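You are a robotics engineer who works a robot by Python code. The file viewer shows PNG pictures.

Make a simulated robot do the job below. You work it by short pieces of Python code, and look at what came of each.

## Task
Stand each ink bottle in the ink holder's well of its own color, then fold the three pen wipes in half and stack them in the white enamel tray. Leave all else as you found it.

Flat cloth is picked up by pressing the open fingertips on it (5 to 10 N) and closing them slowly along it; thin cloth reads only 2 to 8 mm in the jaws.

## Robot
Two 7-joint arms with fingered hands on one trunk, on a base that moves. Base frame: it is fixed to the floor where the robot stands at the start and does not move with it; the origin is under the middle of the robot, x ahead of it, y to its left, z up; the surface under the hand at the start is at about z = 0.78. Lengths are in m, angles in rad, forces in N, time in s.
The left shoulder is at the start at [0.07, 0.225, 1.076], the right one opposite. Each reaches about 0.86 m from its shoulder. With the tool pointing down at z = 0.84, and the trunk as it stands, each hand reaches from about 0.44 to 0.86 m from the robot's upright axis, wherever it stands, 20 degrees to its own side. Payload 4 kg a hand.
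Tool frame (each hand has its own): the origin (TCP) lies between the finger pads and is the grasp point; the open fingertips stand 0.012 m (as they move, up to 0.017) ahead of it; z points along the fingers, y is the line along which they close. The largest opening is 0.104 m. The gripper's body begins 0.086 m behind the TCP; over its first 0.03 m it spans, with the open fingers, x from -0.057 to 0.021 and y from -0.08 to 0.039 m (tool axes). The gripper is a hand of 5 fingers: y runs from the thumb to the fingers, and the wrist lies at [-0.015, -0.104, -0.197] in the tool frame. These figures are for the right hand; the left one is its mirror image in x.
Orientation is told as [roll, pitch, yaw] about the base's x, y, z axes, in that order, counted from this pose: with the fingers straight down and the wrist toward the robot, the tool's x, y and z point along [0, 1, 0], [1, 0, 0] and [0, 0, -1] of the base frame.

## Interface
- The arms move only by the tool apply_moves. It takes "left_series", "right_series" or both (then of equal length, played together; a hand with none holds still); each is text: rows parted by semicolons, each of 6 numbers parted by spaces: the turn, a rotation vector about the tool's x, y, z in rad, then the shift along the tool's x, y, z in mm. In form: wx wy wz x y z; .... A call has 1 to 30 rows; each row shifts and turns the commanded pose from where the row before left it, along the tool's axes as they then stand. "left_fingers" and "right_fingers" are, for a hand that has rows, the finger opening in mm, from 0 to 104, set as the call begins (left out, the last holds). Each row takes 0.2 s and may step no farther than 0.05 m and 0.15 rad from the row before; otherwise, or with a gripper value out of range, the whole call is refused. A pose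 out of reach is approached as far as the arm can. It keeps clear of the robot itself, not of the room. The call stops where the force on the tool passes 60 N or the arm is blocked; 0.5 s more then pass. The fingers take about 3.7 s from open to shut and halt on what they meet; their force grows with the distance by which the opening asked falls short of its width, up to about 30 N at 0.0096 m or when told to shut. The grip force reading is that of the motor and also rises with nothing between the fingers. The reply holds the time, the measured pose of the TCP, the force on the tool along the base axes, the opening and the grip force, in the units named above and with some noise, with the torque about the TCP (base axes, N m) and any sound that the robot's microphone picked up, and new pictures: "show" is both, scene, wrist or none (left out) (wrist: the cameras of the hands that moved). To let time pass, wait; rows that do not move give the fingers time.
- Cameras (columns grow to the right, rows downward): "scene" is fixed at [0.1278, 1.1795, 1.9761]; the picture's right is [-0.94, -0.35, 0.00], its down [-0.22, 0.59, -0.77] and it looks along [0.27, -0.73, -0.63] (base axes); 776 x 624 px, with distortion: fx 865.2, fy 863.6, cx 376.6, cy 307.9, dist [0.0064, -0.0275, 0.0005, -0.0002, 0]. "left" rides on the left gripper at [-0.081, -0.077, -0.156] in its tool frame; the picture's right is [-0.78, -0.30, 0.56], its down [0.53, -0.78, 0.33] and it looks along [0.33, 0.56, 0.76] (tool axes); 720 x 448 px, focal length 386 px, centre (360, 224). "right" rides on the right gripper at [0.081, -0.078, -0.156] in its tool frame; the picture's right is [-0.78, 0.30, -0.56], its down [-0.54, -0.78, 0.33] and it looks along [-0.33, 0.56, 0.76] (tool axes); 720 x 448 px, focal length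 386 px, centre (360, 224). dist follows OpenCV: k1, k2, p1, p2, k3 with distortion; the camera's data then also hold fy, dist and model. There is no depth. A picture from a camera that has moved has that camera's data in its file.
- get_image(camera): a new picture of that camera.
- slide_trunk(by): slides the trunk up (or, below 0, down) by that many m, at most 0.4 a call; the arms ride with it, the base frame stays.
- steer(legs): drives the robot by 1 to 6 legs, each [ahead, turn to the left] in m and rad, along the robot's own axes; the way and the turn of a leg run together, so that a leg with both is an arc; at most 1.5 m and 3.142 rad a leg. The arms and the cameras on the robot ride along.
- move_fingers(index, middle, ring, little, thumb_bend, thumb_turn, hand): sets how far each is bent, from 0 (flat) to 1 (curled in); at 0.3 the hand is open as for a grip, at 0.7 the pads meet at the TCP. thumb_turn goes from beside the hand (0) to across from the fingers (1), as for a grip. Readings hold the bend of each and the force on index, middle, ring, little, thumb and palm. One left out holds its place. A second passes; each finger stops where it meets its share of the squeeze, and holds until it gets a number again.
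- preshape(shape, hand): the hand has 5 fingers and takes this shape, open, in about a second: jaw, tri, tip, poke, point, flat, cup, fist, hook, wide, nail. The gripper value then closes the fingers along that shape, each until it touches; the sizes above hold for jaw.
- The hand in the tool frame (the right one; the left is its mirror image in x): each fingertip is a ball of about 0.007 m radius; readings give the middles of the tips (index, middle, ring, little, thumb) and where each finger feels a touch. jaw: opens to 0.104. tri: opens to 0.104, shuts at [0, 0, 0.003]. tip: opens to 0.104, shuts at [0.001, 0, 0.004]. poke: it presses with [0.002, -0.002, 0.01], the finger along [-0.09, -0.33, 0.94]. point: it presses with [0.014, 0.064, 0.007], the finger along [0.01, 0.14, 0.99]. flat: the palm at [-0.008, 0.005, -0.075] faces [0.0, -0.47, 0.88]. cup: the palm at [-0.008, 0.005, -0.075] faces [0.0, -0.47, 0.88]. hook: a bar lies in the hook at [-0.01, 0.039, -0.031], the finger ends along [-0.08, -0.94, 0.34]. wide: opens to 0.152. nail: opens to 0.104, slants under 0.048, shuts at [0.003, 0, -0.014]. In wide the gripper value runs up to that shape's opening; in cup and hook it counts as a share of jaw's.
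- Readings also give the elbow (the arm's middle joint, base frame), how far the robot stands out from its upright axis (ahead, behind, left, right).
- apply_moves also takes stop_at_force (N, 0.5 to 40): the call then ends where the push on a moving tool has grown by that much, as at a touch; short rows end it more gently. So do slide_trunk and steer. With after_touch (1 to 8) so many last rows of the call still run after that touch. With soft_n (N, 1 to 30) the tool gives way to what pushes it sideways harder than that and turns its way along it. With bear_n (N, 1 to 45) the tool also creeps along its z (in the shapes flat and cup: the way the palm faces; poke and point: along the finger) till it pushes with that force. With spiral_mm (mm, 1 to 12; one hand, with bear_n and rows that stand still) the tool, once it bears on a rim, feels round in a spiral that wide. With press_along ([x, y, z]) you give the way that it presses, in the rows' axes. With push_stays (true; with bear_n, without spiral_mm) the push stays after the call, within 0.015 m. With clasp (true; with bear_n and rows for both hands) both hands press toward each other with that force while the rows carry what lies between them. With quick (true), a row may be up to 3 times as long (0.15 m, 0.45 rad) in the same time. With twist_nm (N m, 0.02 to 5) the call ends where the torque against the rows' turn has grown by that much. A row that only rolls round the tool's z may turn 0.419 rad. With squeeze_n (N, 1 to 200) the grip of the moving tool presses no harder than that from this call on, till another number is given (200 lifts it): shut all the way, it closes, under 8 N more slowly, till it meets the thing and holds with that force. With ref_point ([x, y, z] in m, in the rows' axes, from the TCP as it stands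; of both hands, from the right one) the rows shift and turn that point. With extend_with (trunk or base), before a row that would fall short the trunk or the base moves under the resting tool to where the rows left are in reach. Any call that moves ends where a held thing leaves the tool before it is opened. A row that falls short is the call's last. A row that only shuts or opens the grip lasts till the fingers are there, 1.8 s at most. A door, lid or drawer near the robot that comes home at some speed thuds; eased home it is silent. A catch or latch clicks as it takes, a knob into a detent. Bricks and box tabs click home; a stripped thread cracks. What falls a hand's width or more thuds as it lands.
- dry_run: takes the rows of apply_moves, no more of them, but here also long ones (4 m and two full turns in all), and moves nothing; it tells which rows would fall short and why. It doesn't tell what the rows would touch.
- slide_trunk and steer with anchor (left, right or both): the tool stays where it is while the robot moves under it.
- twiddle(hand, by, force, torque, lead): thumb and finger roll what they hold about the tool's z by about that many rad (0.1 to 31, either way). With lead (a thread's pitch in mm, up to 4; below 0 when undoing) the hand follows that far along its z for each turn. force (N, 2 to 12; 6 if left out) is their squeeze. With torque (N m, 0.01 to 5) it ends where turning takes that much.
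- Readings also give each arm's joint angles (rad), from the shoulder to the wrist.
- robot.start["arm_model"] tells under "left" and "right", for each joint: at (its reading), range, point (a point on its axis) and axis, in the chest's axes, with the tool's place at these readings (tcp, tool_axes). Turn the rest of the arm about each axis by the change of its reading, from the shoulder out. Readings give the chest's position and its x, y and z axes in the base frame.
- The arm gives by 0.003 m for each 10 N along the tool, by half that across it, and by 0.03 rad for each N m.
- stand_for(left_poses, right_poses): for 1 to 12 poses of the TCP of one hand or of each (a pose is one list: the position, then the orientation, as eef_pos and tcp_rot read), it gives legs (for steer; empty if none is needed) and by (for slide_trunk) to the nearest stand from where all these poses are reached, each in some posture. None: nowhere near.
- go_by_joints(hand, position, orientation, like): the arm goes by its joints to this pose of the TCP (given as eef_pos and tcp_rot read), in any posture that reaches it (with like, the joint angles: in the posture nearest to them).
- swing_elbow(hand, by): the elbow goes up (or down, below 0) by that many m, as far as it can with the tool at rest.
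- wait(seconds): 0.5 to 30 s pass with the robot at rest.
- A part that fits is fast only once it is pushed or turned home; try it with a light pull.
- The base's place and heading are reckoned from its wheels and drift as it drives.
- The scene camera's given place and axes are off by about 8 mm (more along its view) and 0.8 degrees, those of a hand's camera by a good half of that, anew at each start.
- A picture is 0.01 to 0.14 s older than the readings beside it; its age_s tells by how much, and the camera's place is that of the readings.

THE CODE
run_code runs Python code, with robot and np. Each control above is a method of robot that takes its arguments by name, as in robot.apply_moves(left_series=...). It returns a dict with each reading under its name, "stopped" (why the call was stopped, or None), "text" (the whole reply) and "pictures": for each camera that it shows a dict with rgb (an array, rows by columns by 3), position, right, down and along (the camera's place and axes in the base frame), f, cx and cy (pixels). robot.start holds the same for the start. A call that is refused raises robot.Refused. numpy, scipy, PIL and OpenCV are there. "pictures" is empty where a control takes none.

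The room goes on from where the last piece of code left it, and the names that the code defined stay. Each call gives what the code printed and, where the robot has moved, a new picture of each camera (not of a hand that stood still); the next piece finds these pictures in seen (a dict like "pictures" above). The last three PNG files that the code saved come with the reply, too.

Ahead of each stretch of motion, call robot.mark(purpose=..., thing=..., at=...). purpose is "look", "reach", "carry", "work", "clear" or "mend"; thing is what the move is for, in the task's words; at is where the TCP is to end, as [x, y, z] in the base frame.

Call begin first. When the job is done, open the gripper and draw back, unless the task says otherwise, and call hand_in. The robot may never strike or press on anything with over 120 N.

Request:
begin()

```text
The code runs in /workdir/runs/start0.
clock: 0.0
left_eef_pos: [0.4618, 0.2093, 1.0062]
left_tcp_rot: [0.0, 0.0, 0.0]
left_contact_force: [0.0, 0.0, 0.0]
left_moment: [0.0, 0.0, 0.0]
left_width: 0.1037
left_gripper_force: 0.0
left_shape: jaw
left_bend: [0.3, 0.3, 0.3, 0.3, 0.3, 0.97]
left_finger forces: [0.0, 0.0, 0.1, 0.0, 0.0, 0.0]
left_fingertips: [[-0.0062, 0.0578, 0.0028], [0.0112, 0.0589, 0.0034], [0.0282, 0.0593, 0.0003], [0.0429, 0.0573, -0.0191], [-0.0002, -0.0595, 0.002]]
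left_joint angles: [1.559, 1.005, -1.073, 2.244, 1.258, -1.717, 1.129]
left_elbow: [0.262, 0.494, 1.083]
right_eef_pos: [0.4844, -0.2382, 0.9445]
right_tcp_rot: [0.002, 0.002, 0.0]
right_contact_force: [0.0, 0.0, 0.0]
right_moment: [0.0, 0.0, 0.0]
right_width: 0.1037
right_gripper_force: 0.1
right_shape: jaw
right_bend: [0.3, 0.3, 0.3, 0.3, 0.3, 0.97]
right_finger forces: [0.1, 0.0, 0.0, 0.0, 0.1, 0.0]
right_fingertips: [[0.0062, 0.0583, 0.0026], [-0.0104, 0.0589, 0.0034], [-0.0275, 0.0587, 0.0001], [-0.0425, 0.0574, -0.0193], [0.0008, -0.0587, 0.0023]]
right_joint angles: [1.075, 0.991, -0.737, 2.229, 1.023, -1.716, 0.948]
right_elbow: [0.246, -0.494, 0.998]
trunk travel left (down, up): [-0.571, 0.369]
robot x, y, heading: [0.0028, -0.0042, 0.001]
stands out: [0.56, 0.27, 0.57, 0.57]
chest position: [0.0002, -0.0, 1.0758]
chest axes: [[1.0, 0.0, -0.0002], [0.0, 1.0, 0.0], [0.0002, 0.0, 1.0]]
at 0 s; pictures: scene, right, left
```

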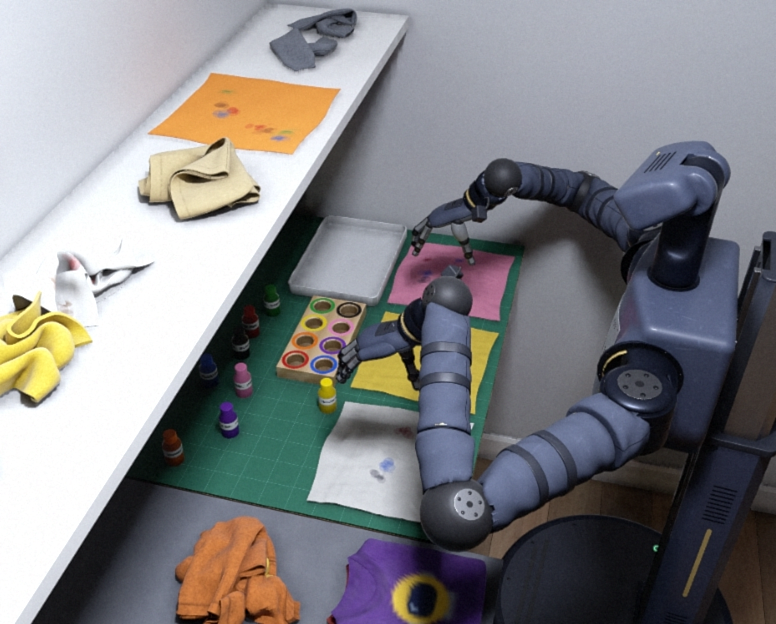

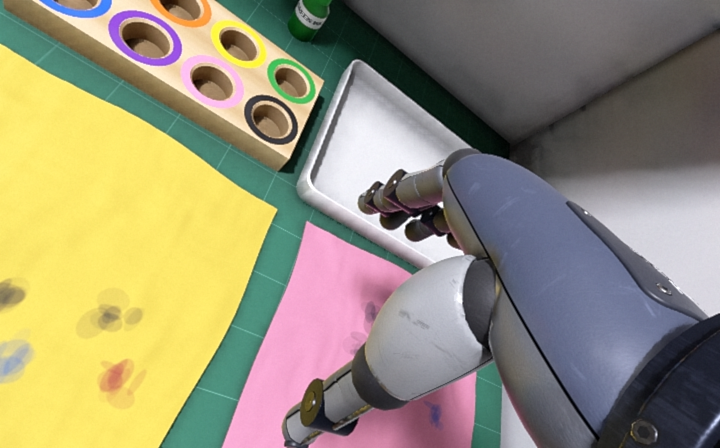

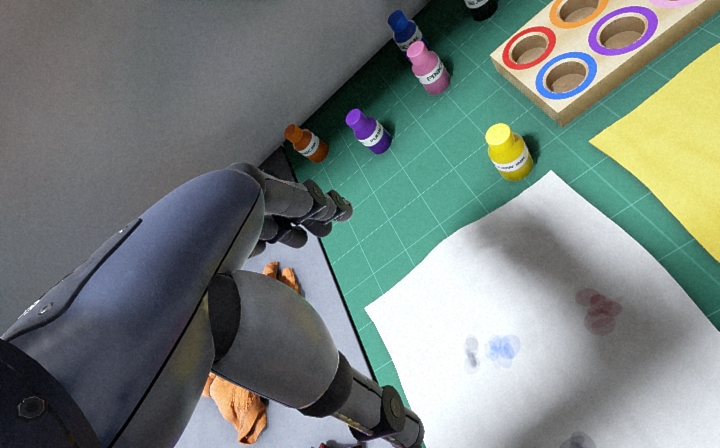

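```python
import numpy as np, cv2, json
from PIL import Image
print(robot.start.keys())
for k,v in robot.start['pictures'].items():
    print(k,{kk:(vv if kk!='rgb' else vv.shape) for kk,vv in v.items()})
print(json.dumps(robot.start['arm_model'],default=lambda o:np.asarray(o).tolist()))
P0=robot.start['pictures']
def crop(p,box,s,name):
    im=Image.fromarray(np.asarray(p['rgb']).astype(np.uint8)).crop(box)
    im=im.resize((int(im.width*s),int(im.height*s)),Image.BICUBIC); im.save(name)
crop(P0['scene'],(140,200,540,540),3,'a.png')
crop(P0['left'],(260,0,720,230),3,'b.png')
crop(P0['right'],(0,0,520,260),2.5,'c.png')
```

```text
dict_keys(['stopped', 'text', 'clock', 'left_eef_pos', 'left_tcp_rot', 'left_contact_force', 'left_moment', 'left_width', 'left_gripper_force', 'left_shape', 'left_bend', 'left_finger forces', 'left_fingertips', 'left_joint angles', 'left_elbow', 'right_eef_pos', 'right_tcp_rot', 'right_contact_force', 'right_moment', 'right_width', 'right_gripper_force', 'right_shape', 'right_bend', 'right_finger forces', 'right_fingertips', 'right_joint angles', 'right_elbow', 'trunk travel left (down, up)', 'robot x, y, heading', 'stands out', 'chest position', 'chest axes', 'pictures', 'arm_model'])
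scene {'position': array([0.1278, 1.1795, 1.9761]), 'right': array([-0.938 , -0.3466,  0.    ]), 'down': array([-0.2198,  0.5949, -0.7732]), 'along': array([ 0.268 , -0.7253, -0.6342]), 'f': 865.2, 'cx': 376.6, 'cy': 307.9, 'fy': 863.6, 'dist': array([ 0.0064, -0.0275,  0.0005, -0.0002,  0.    ]), 'model': 'radial', 'age_s': 0.024, 'rgb': (624, 776, 3)}
right {'position': array([ 0.4074, -0.1573,  1.1004]), 'right': array([ 0.2977, -0.7762,  0.5558]), 'down': array([-0.7766, -0.5355, -0.3321]), 'along': array([ 0.5553, -0.3327, -0.7621]), 'f': 386.5, 'cx': 360.0, 'cy': 224.0, 'age_s': 0.044, 'rgb': (448, 720, 3)}
left {'position': array([0.3847, 0.129 , 1.1622]), 'right': array([-0.295 , -0.7766, -0.5567]), 'down': array([-0.7776,  0.5338, -0.3325]), 'along': array([ 0.5553,  0.3348, -0.7613]), 'f': 386.5, 'cx': 360.0, 'cy': 224.0, 'age_s': 0.035, 'rgb': (448, 720, 3)}
{"left": {"at": [1.55858, 1.00496, -1.0732, 2.2438, 1.25873, -1.71671, 1.1294], "range": [[-1.15192, 2.96706], [-0.40143, 2.56563], [-2.56563, 2.56563], [0.03491, 2.51327], [-2.86234, 2.86234], [-2.00713, 2.00713], [-3.00197, 3.00197]], "point": [[0.0698, 0.155, 0.0001], [0.0698, 0.225, 0.0001], [0.1229, 0.3086, -0.0006], [0.2617, 0.4941, 0.0073], [0.3042, 0.4127, 0.0498], [0.357, 0.2242, 0.1278], [0.3901, 0.2242, 0.0839]], "axis": [[0.0, -1.0, 0.0], [0.0121, 0.0, 0.9999], [-0.5361, -0.8441, 0.0065], [0.3923, -0.2559, -0.8835], [-0.2503, 0.8946, -0.3702], [-0.722, -0.4273, -0.5443], [-0.6018, -0.0005, 0.7987]], "slides": [false, false, false, false, false, false, false], "tcp": [0.4615, 0.2093, -0.0694], "tool_axes": [[-0.0004, 1.0, 0.0003], [1.0, 0.0004, 0.0], [0.0, 0.0003, -1.0]]}, "right": {"at": [1.07582, 0.991, -0.7367, 2.22948, 1.02206, -1.71636, 0.94789], "range": [[-1.15192, 2.96706], [-0.40143, 2.56563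], [-2.56563, 2.56563], [0.03491, 2.51327], [-2.86234, 2.86234], [-2.00713, 2.00713], [-3.00197, 3.00197]], "point": [[0.0698, -0.155, 0.0001], [0.0698, -0.225, 0.0001], [0.1176, -0.3078, -0.0257], [0.2459, -0.4937, -0.0781], [0.301, -0.4228, -0.0315], [0.3798, -0.2534, 0.0663], [0.4129, -0.2534, 0.0223]], "axis": [[0.0, -1.0, 0.0], [-0.4748, 0.0, -0.8801], [0.4822, -0.8366, -0.2602], [-0.2263, -0.4058, 0.8855], [0.3741, 0.8032, 0.4637], [0.6493, -0.5838, 0.4874], [0.6009, 0.001, -0.7993]], "slides": [false, false, false, false, false, false, false], "tcp": [0.484, -0.2382, -0.1311], "tool_axes": [[-0.0003, 1.0, 0.0011], [1.0, 0.0003, -0.0012], [-0.0012, 0.0011, -1.0]]}}
at 0 s; pictures: a.png, b.png, c.png
```

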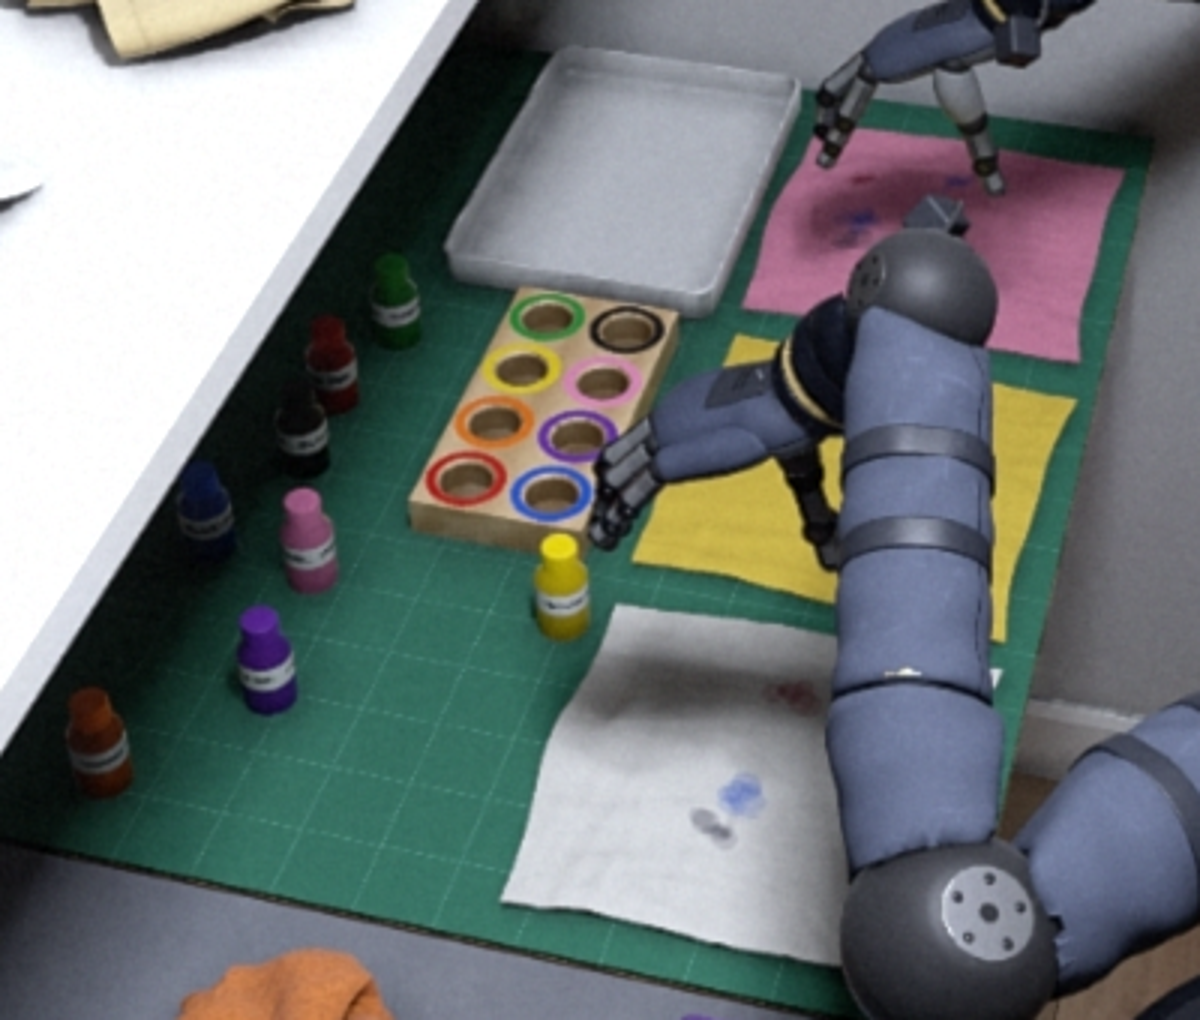

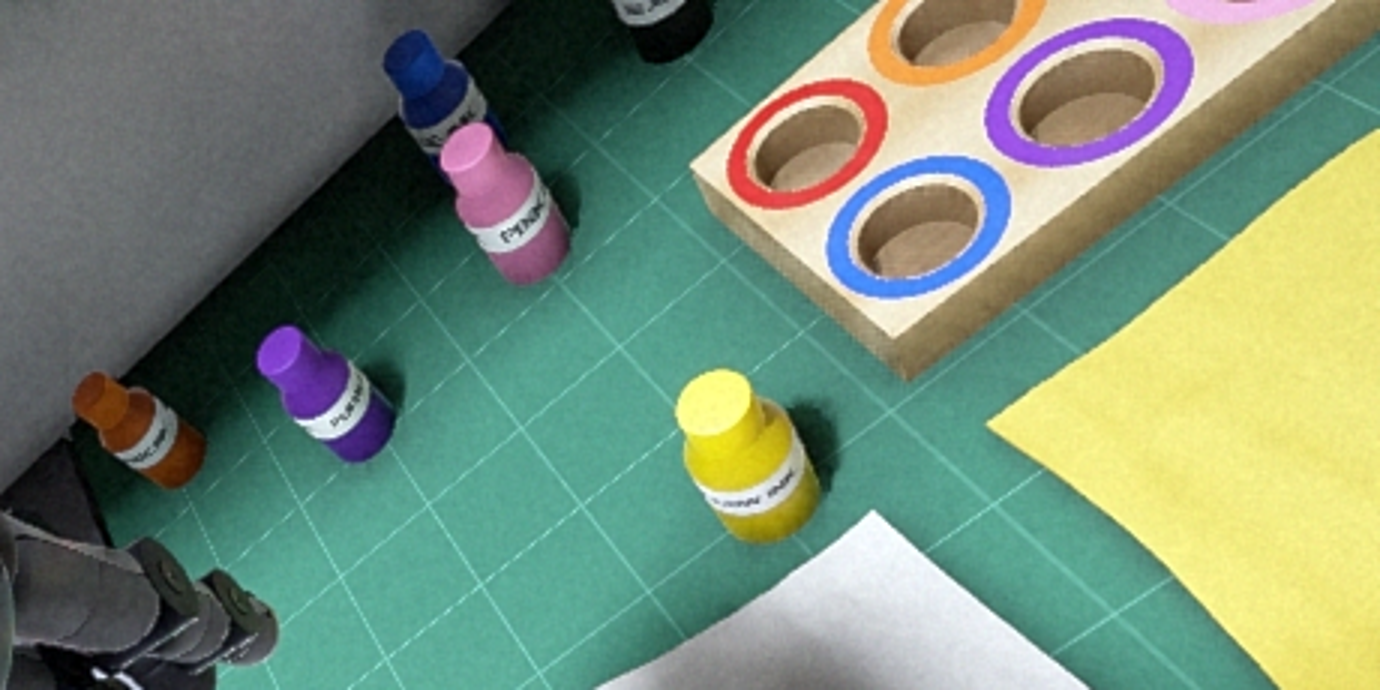

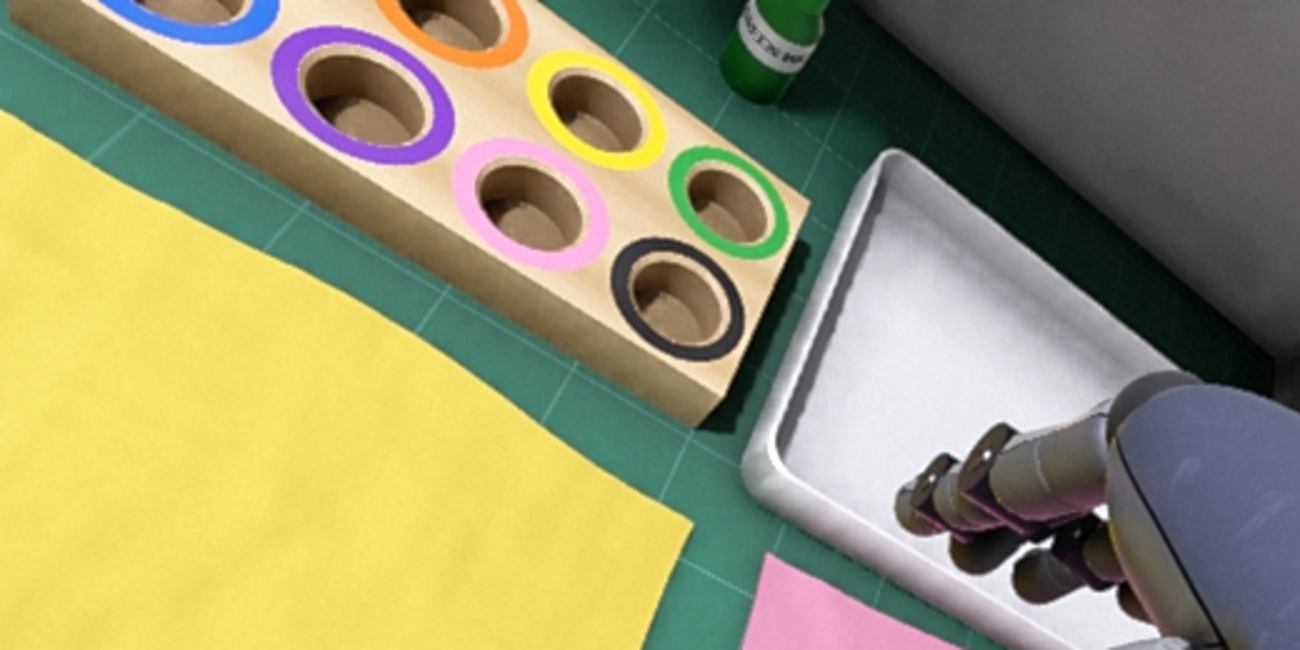

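```python
from scipy.spatial.transform import Rotation as Rot
from scipy.optimize import least_squares
def avgimg(cam,n=4):
    ps=[robot.get_image(camera=cam)['pictures'][cam] for _ in range(n)]
    p=dict(ps[-1]); p['rgb']=np.mean([q['rgb'].astype(float) for q in ps],0)
    for k in ['position','right','down','along']: p[k]=np.mean([q[k] for q in ps],0)
    return p
A0={c:avgimg(c,6) for c in ['scene','left','right']}
def camR(p): 
    R=np.array([p['right'],p['down'],p['along']],float); u,s,vt=np.linalg.svd(R); return u@vt
def Kmat(p): return np.array([[p['f'],0,p['cx']],[0,p.get('fy',p['f']),p['cy']],[0,0,1.]])
def proj(p,X):
    X=np.atleast_2d(np.asarray(X,float)); Xc=(X-p['position'])@camR(p).T
    d=np.asarray(p.get('dist',np.zeros(5)),float)
    uv,_=cv2.projectPoints(Xc,np.zeros(3),np.zeros(3),Kmat(p),d)
    return uv.reshape(-1,2)
def ray(p,uv):
    d=np.asarray(p.get('dist',np.zeros(5)),float)
    n=cv2.undistortPoints(np.array([[uv]],float),Kmat(p),d).ravel()
    v=camR(p).T@np.array([n[0],n[1],1.]); return v/np.linalg.norm(v)
def onz(p,uv,z):
    v=ray(p,uv); return p['position']+v*(z-p['position'][2])/v[2]
def tri(obs):
    A=np.zeros((3,3)); b=np.zeros(3)
    for p,uv in obs:
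        v=ray(p,uv); M=np.eye(3)-np.outer(v,v); A+=M; b+=M@p['position']
    X=np.linalg.solve(A,b); return X,[np.round(proj(p,X)[0]-uv,1) for p,uv in obs]
def ortho(p,z,xr,yr,res=0.001,gamma=1.0):
    # image: up = +x, left = +y
    xs=np.arange(xr[1],xr[0],-res)-res/2; ys=np.arange(yr[1],yr[0],-res)-res/2
    X,Y=np.meshgrid(xs,ys,indexing='ij')
    pts=np.stack([X.ravel(),Y.ravel(),np.full(X.size,z)],1)
    uv=proj(p,pts).astype(np.float32)-0.5
    behind=((pts-p['position'])@p['along'])<=0.01
    uv[behind]=-100
    im=cv2.remap(np.asarray(p['rgb']).astype(np.float32),uv[:,0].reshape(X.shape),uv[:,1].reshape(X.shape),cv2.INTER_CUBIC)
    im=255*(np.clip(im,0,255)/255)**gamma
    return im.astype(np.uint8)
def crop(p,box,s,name,gamma=1.0,pts=None):
    a=255*(np.clip(np.asarray(p['rgb']).astype(float),0,255)/255)**gamma
    im=Image.fromarray(a.astype(np.uint8)).crop(box)
    im=im.resize((int(im.width*s),int(im.height*s)),Image.BICUBIC)
    if pts is not None:
        a=np.array(im)
        for u,v in pts:
            cv2.circle(a,(int(round((u-box[0])*s-.5)),int(round((v-box[1])*s-.5))),1,(0,255,255),-1)
        im=Image.fromarray(a)
    im.save(name)
S=lambda x,y:(140+x/3,200+y/3); L=lambda x,y:(260+x/3,y/3); Rr=lambda x,y:(x/2.5,y/2.5)
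s,l,r=A0['scene'],A0['left'],A0['right']
np.set_printoptions(precision=4,suppress=True,linewidth=160)
for n,o in dict(
 purple=[(s,S(578,436)),(l,L(1089,92)),(r,Rr(363,95))],
 purple_lr=[(l,L(1089,92)),(r,Rr(363,95))],
 red=[(s,S(466,478)),(l,L(807,143))],blue=[(s,S(552,494)),(l,L(918,226))],
 yellow=[(s,S(522,368)),(r,Rr(596,109))],pink=[(s,S(604,381)),(r,Rr(531,203))],
 green=[(s,S(548,316)),(r,Rr(728,202))],black=[(s,S(627,329)),(r,Rr(678,299))],
 ycap=[(s,S(559,547)),(l,L(715,402))],pcap=[(s,S(302,502)),(l,L(467,147))],vcap=[(s,S(259,618)),(l,L(280,350))],ocap=[(s,S(89,700)),(l,L(93,393))],bcap=[(s,S(200,475)),(l,L(407,50))],
 ycloth=[(s,S(633,562)),(l,L(987,425))],wcloth=[(s,S(617,604)),(l,L(873,510))],wcloth2=[(s,S(502,902)),(l,(365,308))],ycloth2=[(s,S(737,336)),(r,Rr(693,522))],pcloth=[(s,S(744,306)),(r,Rr(766,553))],
 ).items(): print(n,*tri(o))
crop(s,(140,270,400,490),5,'a.png',0.6)
crop(l,(0,0,720,448),2,'b.png',0.7)
crop(s,(0,0,776,624),1.8,'c.png',0.8)
```

```text
purple [ 0.6699 -0.0392  0.7888] [array([ 2.1, -1.6]), array([-8.6,  5.9]), array([5. , 2.1])]
purple_lr [ 0.658  -0.0407  0.8027] [array([0.5, 0.8]), array([ 0.7, -0.8])]
red [0.7348 0.0181 0.7767] [array([-0.5, -1. ]), array([0.3, 2.1])]
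blue [0.6742 0.0109 0.7738] [array([-0.4, -0.5]), array([0.3, 1.2])]
yellow [ 0.74   -0.0919  0.7839] [array([-0.2, -0.3]), array([-0.5,  0.4])]
pink [ 0.6787 -0.0974  0.7841] [array([0.2, 0.2]), array([ 0.5, -0.4])]
green [ 0.7473 -0.1553  0.7815] [array([-0.2, -0.4]), array([-0.8,  0.6])]
black [ 0.6869 -0.1613  0.7801] [array([0.1, 0.2]), array([ 0.4, -0.3])]
ycap [0.6275 0.103  0.8223] [array([0., 0.]), array([-0., -0.])]
pcap [0.801  0.1214 0.8256] [array([-0.7, -1.7]), array([0.5, 3. ])]
vcap [0.7734 0.2299 0.8303] [array([-0.4, -0.7]), array([0.3, 1.1])]
ocap [0.8353 0.3253 0.831 ] [array([-0.3, -0.6]), array([0.3, 0.8])]
bcap [0.8768 0.1194 0.8261] [array([-0.8, -2.7]), array([0.6, 4.5])]
ycloth [0.606  0.0323 0.7503] [array([0.3, 0.2]), array([-0.3, -0.6])]
wcloth [0.5985 0.0781 0.7562] [array([0.5, 0.4]), array([-0.5, -1. ])]
wcloth2 [0.5656 0.3352 0.7694] [array([0.9, 0.6]), array([-0.7, -1.5])]
ycloth2 [ 0.6209 -0.2167  0.7485] [array([0.5, 0.5]), array([ 1.1, -1.1])]
pcloth [ 0.6276 -0.2507  0.7492] [array([0.6, 0.6]), array([ 1.2, -1.2])]
at 0 s; pictures: a.png, b.png, c.png
```

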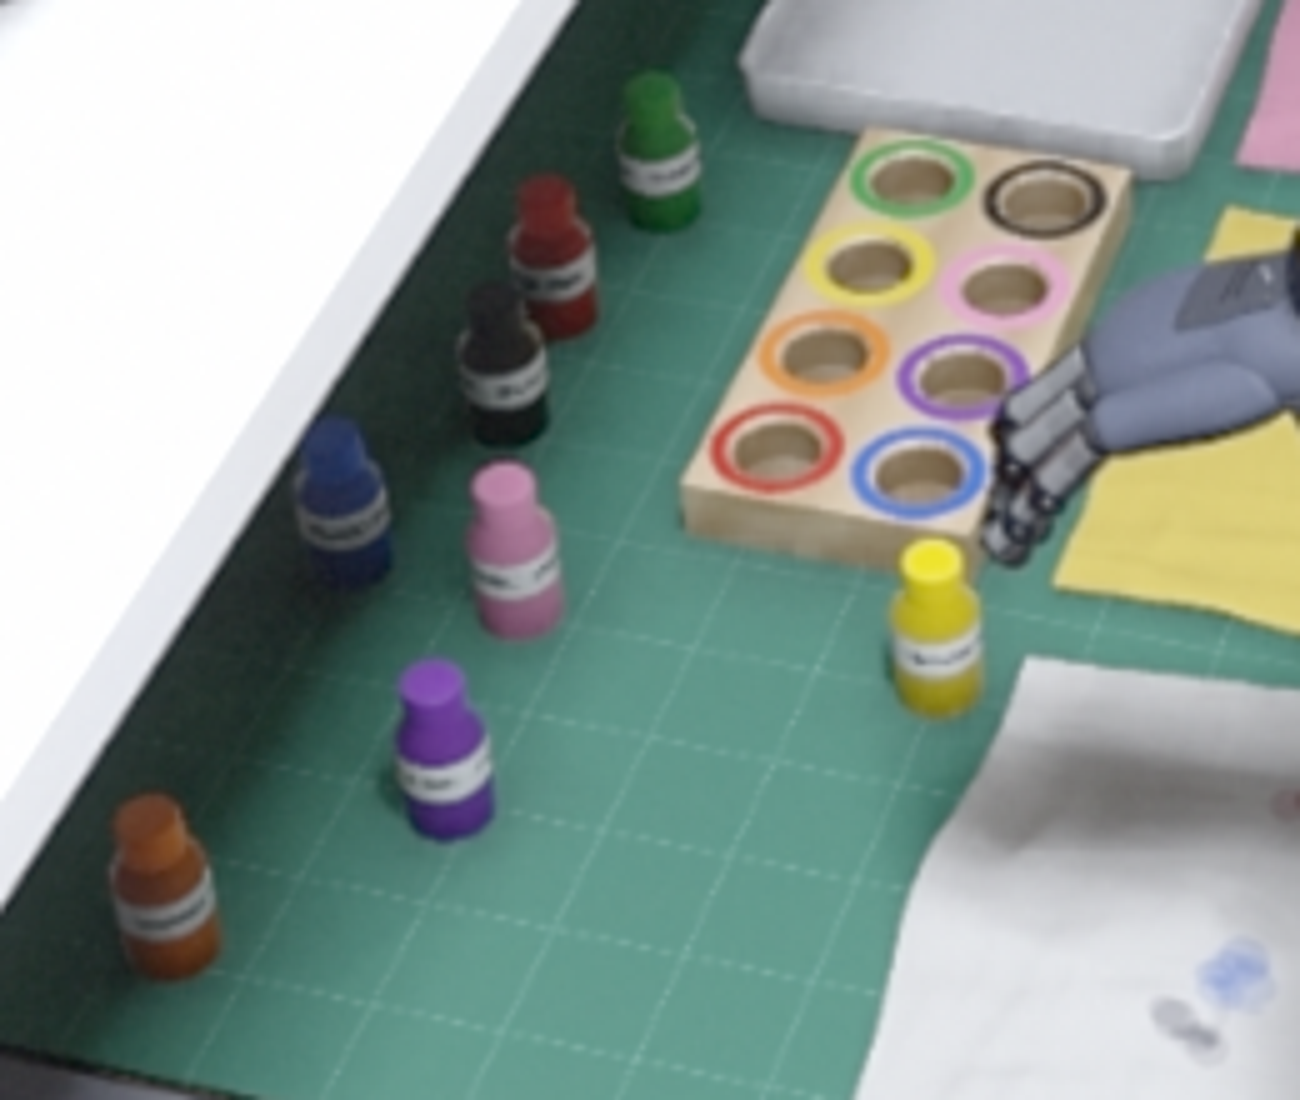

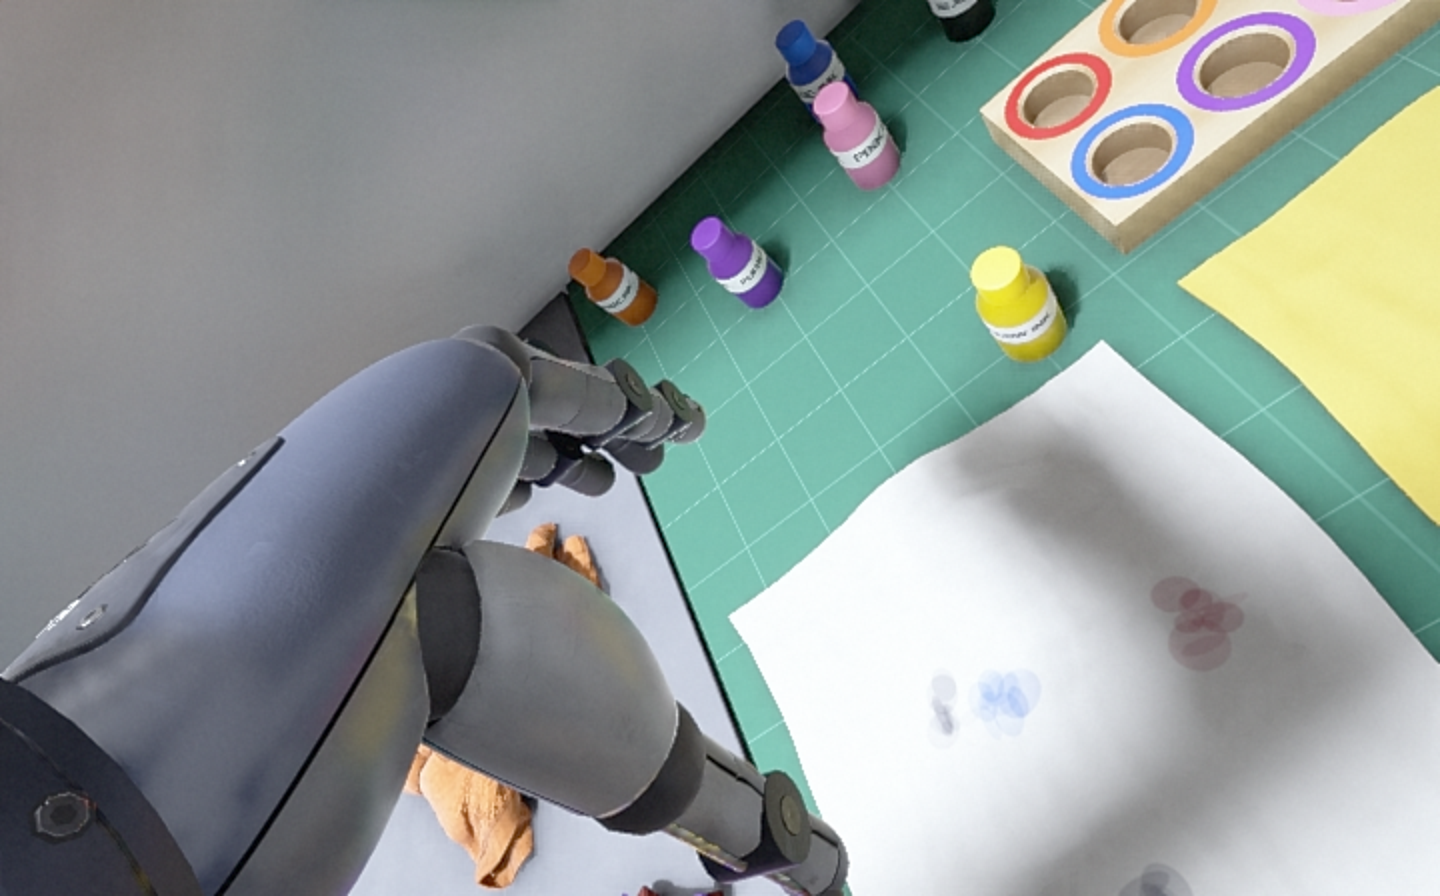

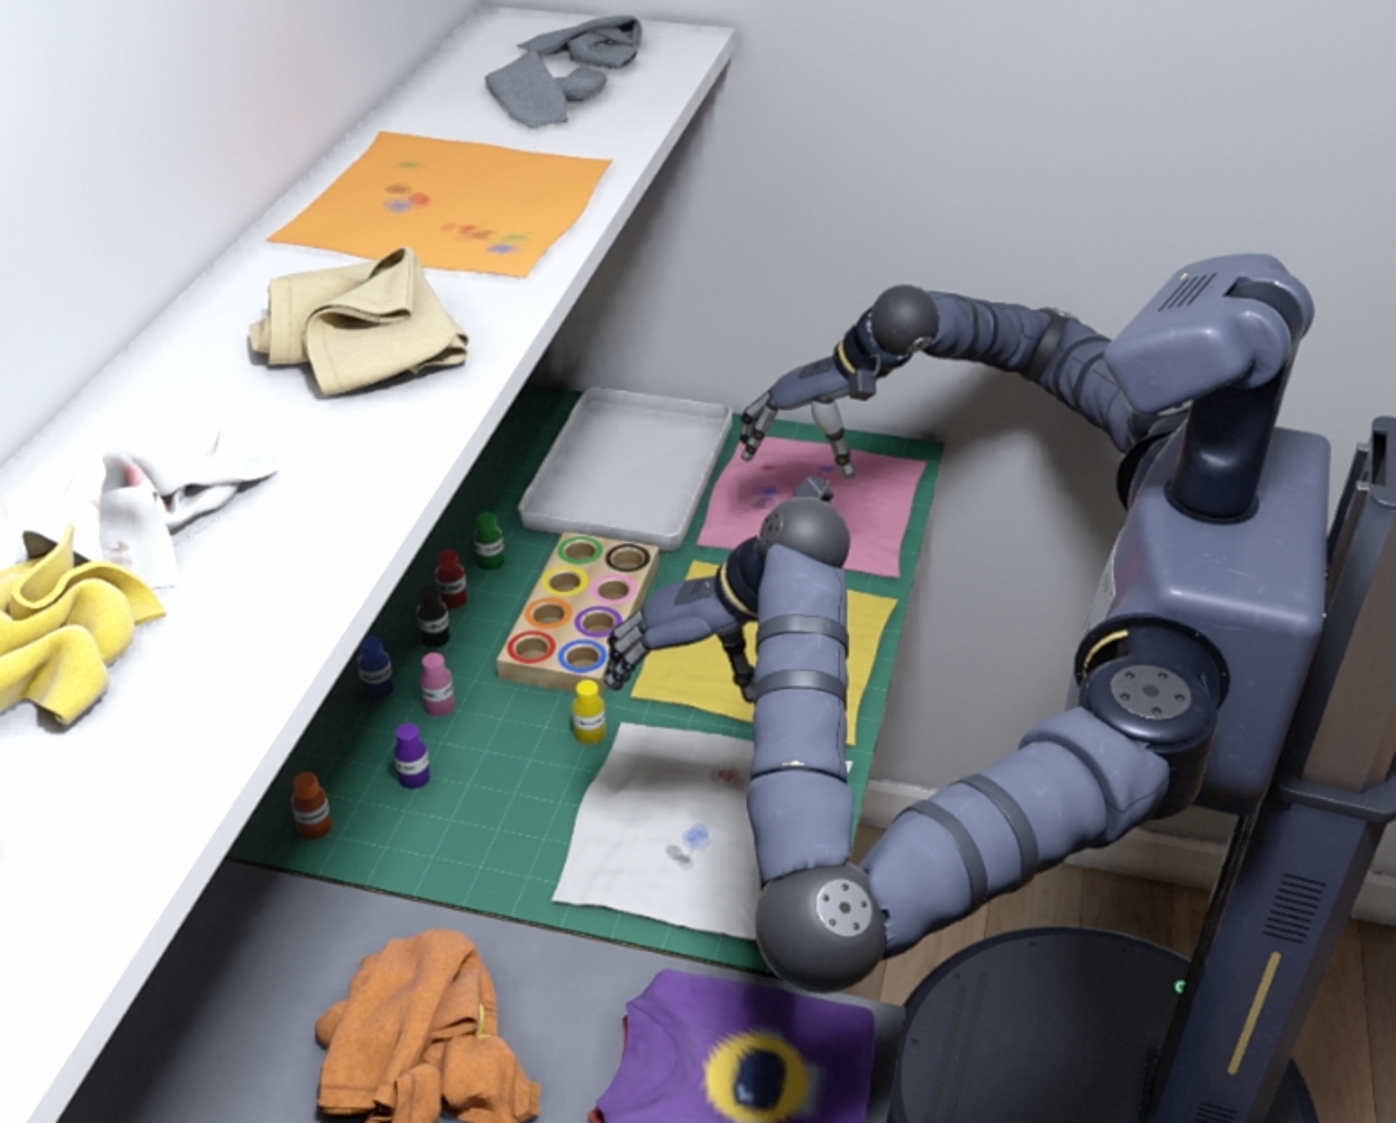

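```python
from scipy.ndimage import map_coordinates
def ringfit(p,c0,z,r_out=0.027,r_in=0.0205,nang=72,show=None):
    # returns centre on plane z, using outer & inner edges of the coloured ring
    img=np.asarray(p['rgb']).astype(float); H,W=img.shape[:2]
    c=np.array(c0[:2],float); ro=r_out; ri=r_in
    for it in range(4):
        th=np.linspace(0,2*np.pi,nang,endpoint=False); w=0.003 if it<2 else 0.0018
        E=[]
        for k,rr0 in enumerate([ro,ri]):
            rs=np.arange(rr0-w,rr0+w,0.0001)
            X=c[0]+np.outer(np.cos(th),rs); Y=c[1]+np.outer(np.sin(th),rs)
            uv=proj(p,np.stack([X.ravel(),Y.ravel(),np.full(X.size,z)],1))-0.5
            v=np.stack([map_coordinates(img[...,ch],[uv[:,1],uv[:,0]],order=1,cval=np.nan) for ch in range(3)],1).reshape(nang,len(rs),3)
            for i in range(nang):
                if np.isnan(v[i]).any(): continue
                a,b=v[i,:4].mean(0),v[i,-4:].mean(0); d=b-a
                if np.linalg.norm(d)<25: continue
                t=(v[i]-a)@d/(d@d); e=rs[0]+(1-np.clip(t,0,1)).sum()*0.0001
                E.append((k,c[0]+e*np.cos(th[i]),c[1]+e*np.sin(th[i])))
        E=np.array(E)
        if len(E)<30: return None
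        f=lambda q:np.hypot(E[:,1]-q[0],E[:,2]-q[1])-np.where(E[:,0]==0,q[2],q[3])
        o=least_squares(f,[c[0],c[1],ro,ri],loss='cauchy',f_scale=0.0003); c=o.x[:2]; ro,ri=o.x[2:]
    return np.array([c[0],c[1],z]),ro,ri,len(E),np.median(np.abs(o.fun))
rings0=dict(purple=[('scene',S(578,436)),('left',L(1089,92)),('right',Rr(363,95))],
 red=[('scene',S(466,478)),('left',L(807,143))],blue=[('scene',S(552,494)),('left',L(918,226))],
 orange=[('scene',S(495,422)),('left',(579,7)),('right',(181,4))],
 yellow=[('scene',S(522,368)),('right',Rr(596,109))],pink=[('scene',S(604,381)),('right',Rr(531,203))],
 green=[('scene',S(548,316)),('right',Rr(728,202))],black=[('scene',S(627,329)),('right',Rr(678,299))])
OBS=[]
for n,o in rings0.items():
    for c,uv in o:
        p=A0[c]; z=0.803 if c!='scene' else 0.78
        q=ringfit(p,onz(p,uv,z),z,0.0285,0.0215)
        print(n,c,q)
        if q is not None: OBS.append((n,c,proj(p,q[0])[0]))
Image.fromarray(ortho(l,0.78,(0.3,1.0),(-0.2,0.5),0.0007,0.7)).save('a.png')
Image.fromarray(ortho(r,0.78,(0.3,1.0),(-0.65,0.1),0.0007,0.7)).save('b.png')
Image.fromarray(ortho(s,0.755,(0.3,1.0),(-0.65,0.45),0.0008,0.6)).save('c.png')
```

```text
purple scene (array([ 0.6762, -0.0419,  0.78  ]), np.float64(0.027296188341383063), np.float64(0.020703003726652684), 131, np.float64(0.0001086030518984947))
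purple left (array([ 0.66  , -0.0401,  0.803 ]), np.float64(0.027441696653864575), np.float64(0.02044797978704994), 144, np.float64(0.00010265721260327779))
purple right (array([ 0.658 , -0.0419,  0.803 ]), np.float64(0.027332333826969507), np.float64(0.020385790192005565), 144, np.float64(0.0001561561635404947))
red scene (array([0.7306, 0.0238, 0.78  ]), np.float64(0.02720700022093008), np.float64(0.020657741368929016), 144, np.float64(0.00011544493309146621))
red left (array([0.714 , 0.0252, 0.803 ]), np.float64(0.027298725233007484), np.float64(0.020636924803671033), 144, np.float64(0.00011291395775293346))
blue scene (array([0.671 , 0.0177, 0.78  ]), np.float64(0.0272745829189251), np.float64(0.020300575835852465), 144, np.float64(9.763871309828413e-05))
blue left (array([0.6546, 0.0199, 0.803 ]), np.float64(0.02736740853653831), np.float64(0.020570796506341808), 144, np.float64(7.498291101540669e-05))
orange scene (array([ 0.7361, -0.0355,  0.78  ]), np.float64(0.02774530835707902), np.float64(0.019990255702741294), 137, np.float64(8.96962822018385e-05))
orange left (array([ 0.7195, -0.0346,  0.803 ]), np.float64(0.02743891497620731), np.float64(0.020007947124812058), 86, np.float64(0.00010006095178673007))
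orange right (array([ 0.7172, -0.0374,  0.803 ]), np.float64(0.027313252471980996), np.float64(0.020042092674470526), 76, np.float64(8.638642415416745e-05))
yellow scene (array([ 0.7417, -0.0951,  0.78  ]), np.float64(0.028603113549487563), np.float64(0.01983779628007731), 121, np.float64(8.457603019533869e-05))
yellow right (array([ 0.7221, -0.097 ,  0.803 ]), np.float64(0.027315375318562072), np.float64(0.019971253920981386), 144, np.float64(0.00010559337298225203))
pink scene (array([ 0.6813, -0.1014,  0.78  ]), np.float64(0.02891374785300806), np.float64(0.01942176829459956), 83, np.float64(9.380183221426724e-05))
pink right (array([ 0.6627, -0.1019,  0.803 ]), np.float64(0.02769236934789409), np.float64(0.019850816564824528), 144, np.float64(6.706933512788671e-05))
green scene (array([ 0.7469, -0.1548,  0.78  ]), np.float64(0.02735439625865231), np.float64(0.02016644923735675), 126, np.float64(0.00010572236508140341))
green right (array([ 0.7265, -0.1568,  0.803 ]), np.float64(0.027072085649379716), np.float64(0.02066002445821579), 144, np.float64(0.00010258605110685659))
black scene (array([ 0.6872, -0.1608,  0.78  ]), np.float64(0.027138413938804742), np.float64(0.020749666520138998), 144, np.float64(7.175423101582652e-05))
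black right (array([ 0.6672, -0.1616,  0.803 ]), np.float64(0.02709596140528628), np.float64(0.02081601174545622), 144, np.float64(0.0001135421209843366))
at 0 s; pictures: a.png, b.png, c.png
```

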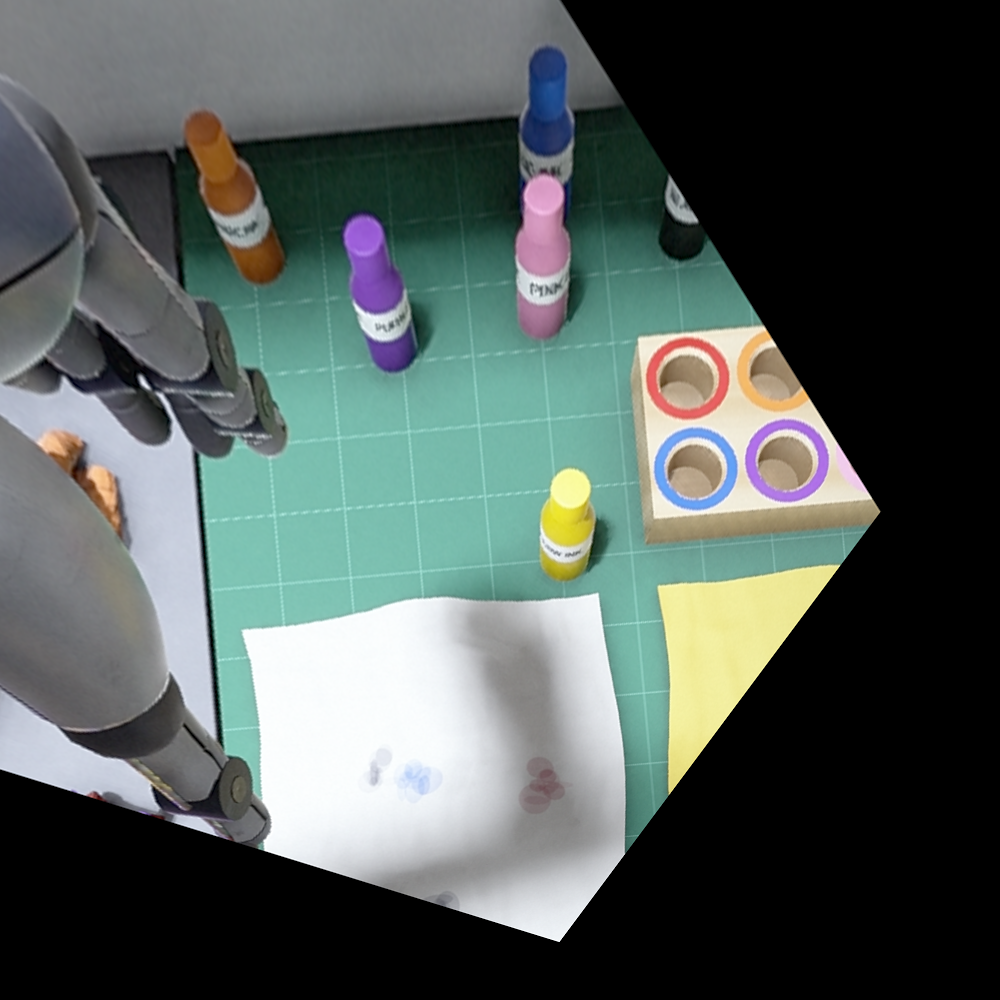

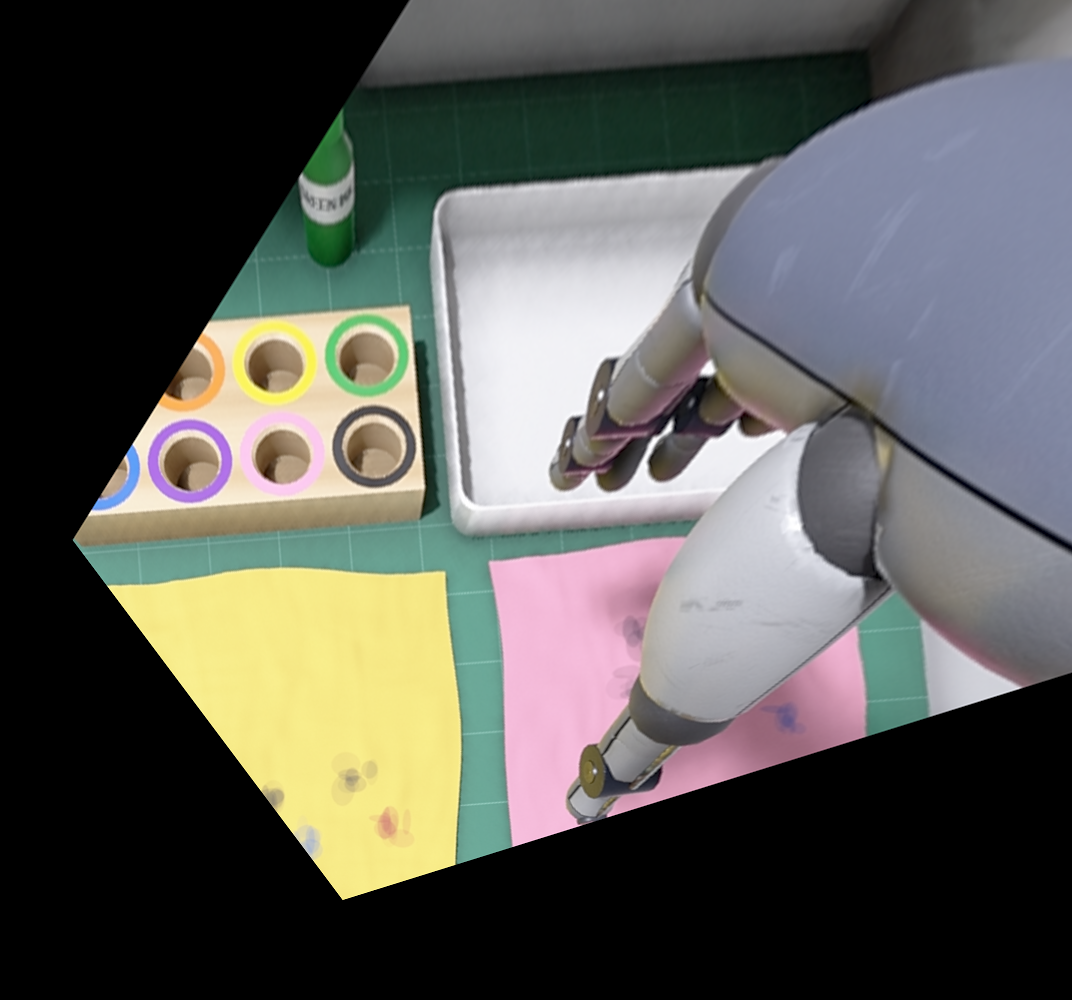

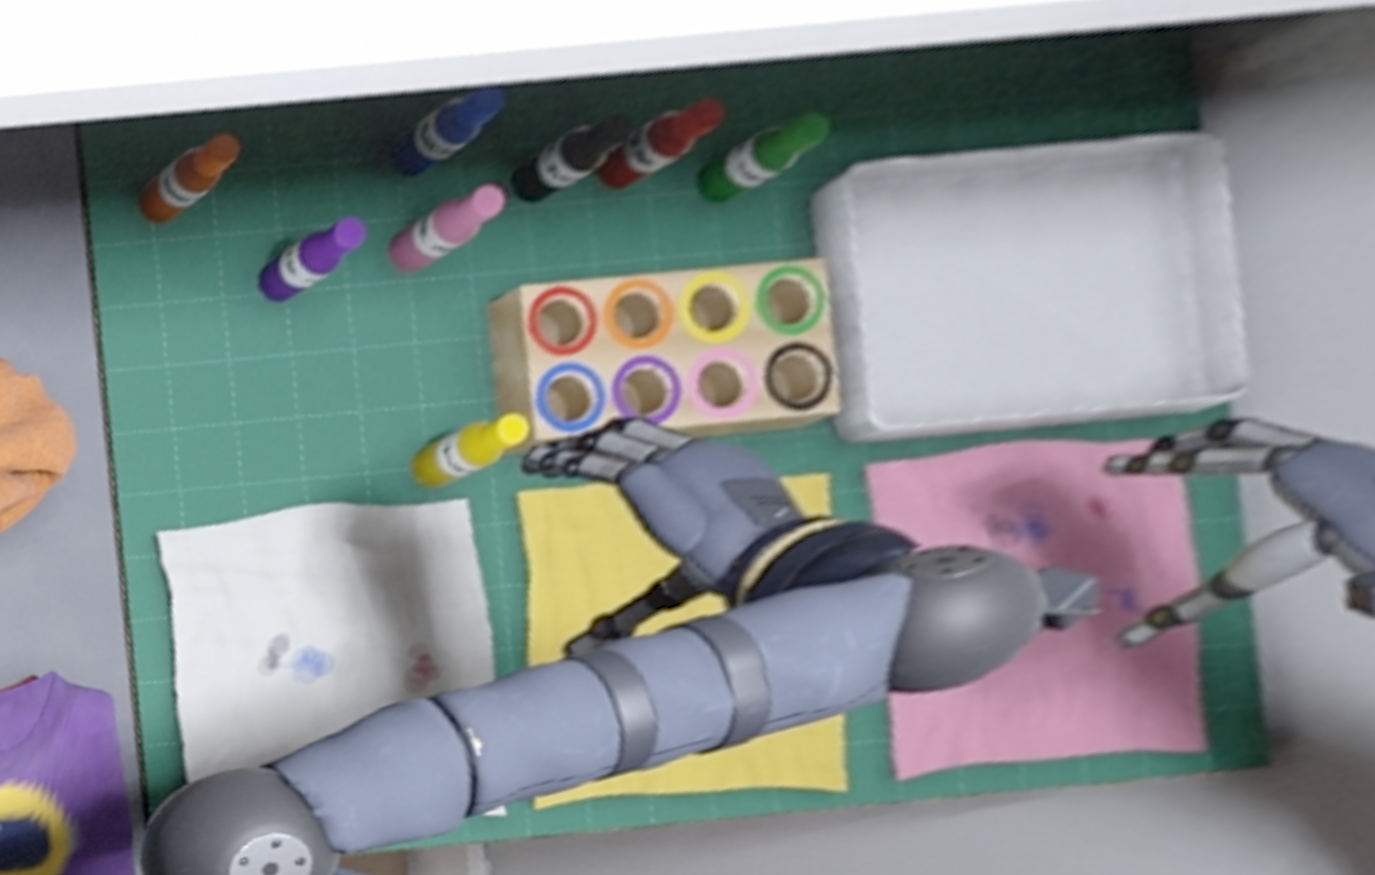

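```python
st=robot.start
R0=np.array([[0,1,0],[1,0,0],[0,0,-1.]]).T
def toolR(rpy): return Rot.from_euler('xyz',rpy).as_matrix()@R0
def rpy_of(R): return Rot.from_matrix(R@R0.T).as_euler('xyz')
chest=np.array(st['chest position'])
pts=[]
for h in ['left','right']:
    Rt=toolR(st[h+'_tcp_rot']); p=np.array(st[h+'_eef_pos'])
    for t in st[h+'_fingertips']: pts.append(p+Rt@np.array(t))
    for k in (1,3,5,6): pts.append(chest+np.array(st['arm_model'][h]['point'][k]))
uv=proj(s,pts); print(np.c_[pts,uv])
crop(s,(320,140,560,420),4,'a.png',0.7,uv)
crop(s,(380,340,720,580),4,'b.png',0.7,uv)
crop(s,(240,0,560,280),4,'c.png',0.8)
```

```text
[[  0.5196   0.2031   1.0034 358.9965 359.3165]
 [  0.5207   0.2205   1.0028 354.5382 366.1906]
 [  0.5211   0.2375   1.0059 350.4517 371.474 ]
 [  0.5191   0.2522   1.0253 347.9887 368.9171]
 [  0.4023   0.2091   1.0042 425.5584 378.4657]
 [  0.07     0.225    1.0759 643.6934 405.5246]
 [  0.2619   0.4941   1.0831 464.5997 506.9695]
 [  0.3572   0.2242   1.2036 457.212  293.0389]
 [  0.3903   0.2242   1.1597 433.9314 311.4422]
 [  0.5427  -0.232    0.9418 424.9329 244.6648]
 [  0.5433  -0.2486   0.941  427.0821 240.6297]
 [  0.5431  -0.2657   0.9442 429.7103 234.9847]
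 [  0.5418  -0.2807   0.9636 432.8135 223.6475]
 [  0.4257  -0.2374   0.9423 480.4702 254.4952]
 [  0.07    -0.225    1.0759 674.0071 238.3898]
 [  0.2461  -0.4937   0.9977 594.0865 185.3257]
 [  0.38    -0.2534   1.1421 514.1609 169.0696]
 [  0.4131  -0.2534   1.0981 495.0737 185.9301]]
at 0 s; pictures: a.png, b.png, c.png
```

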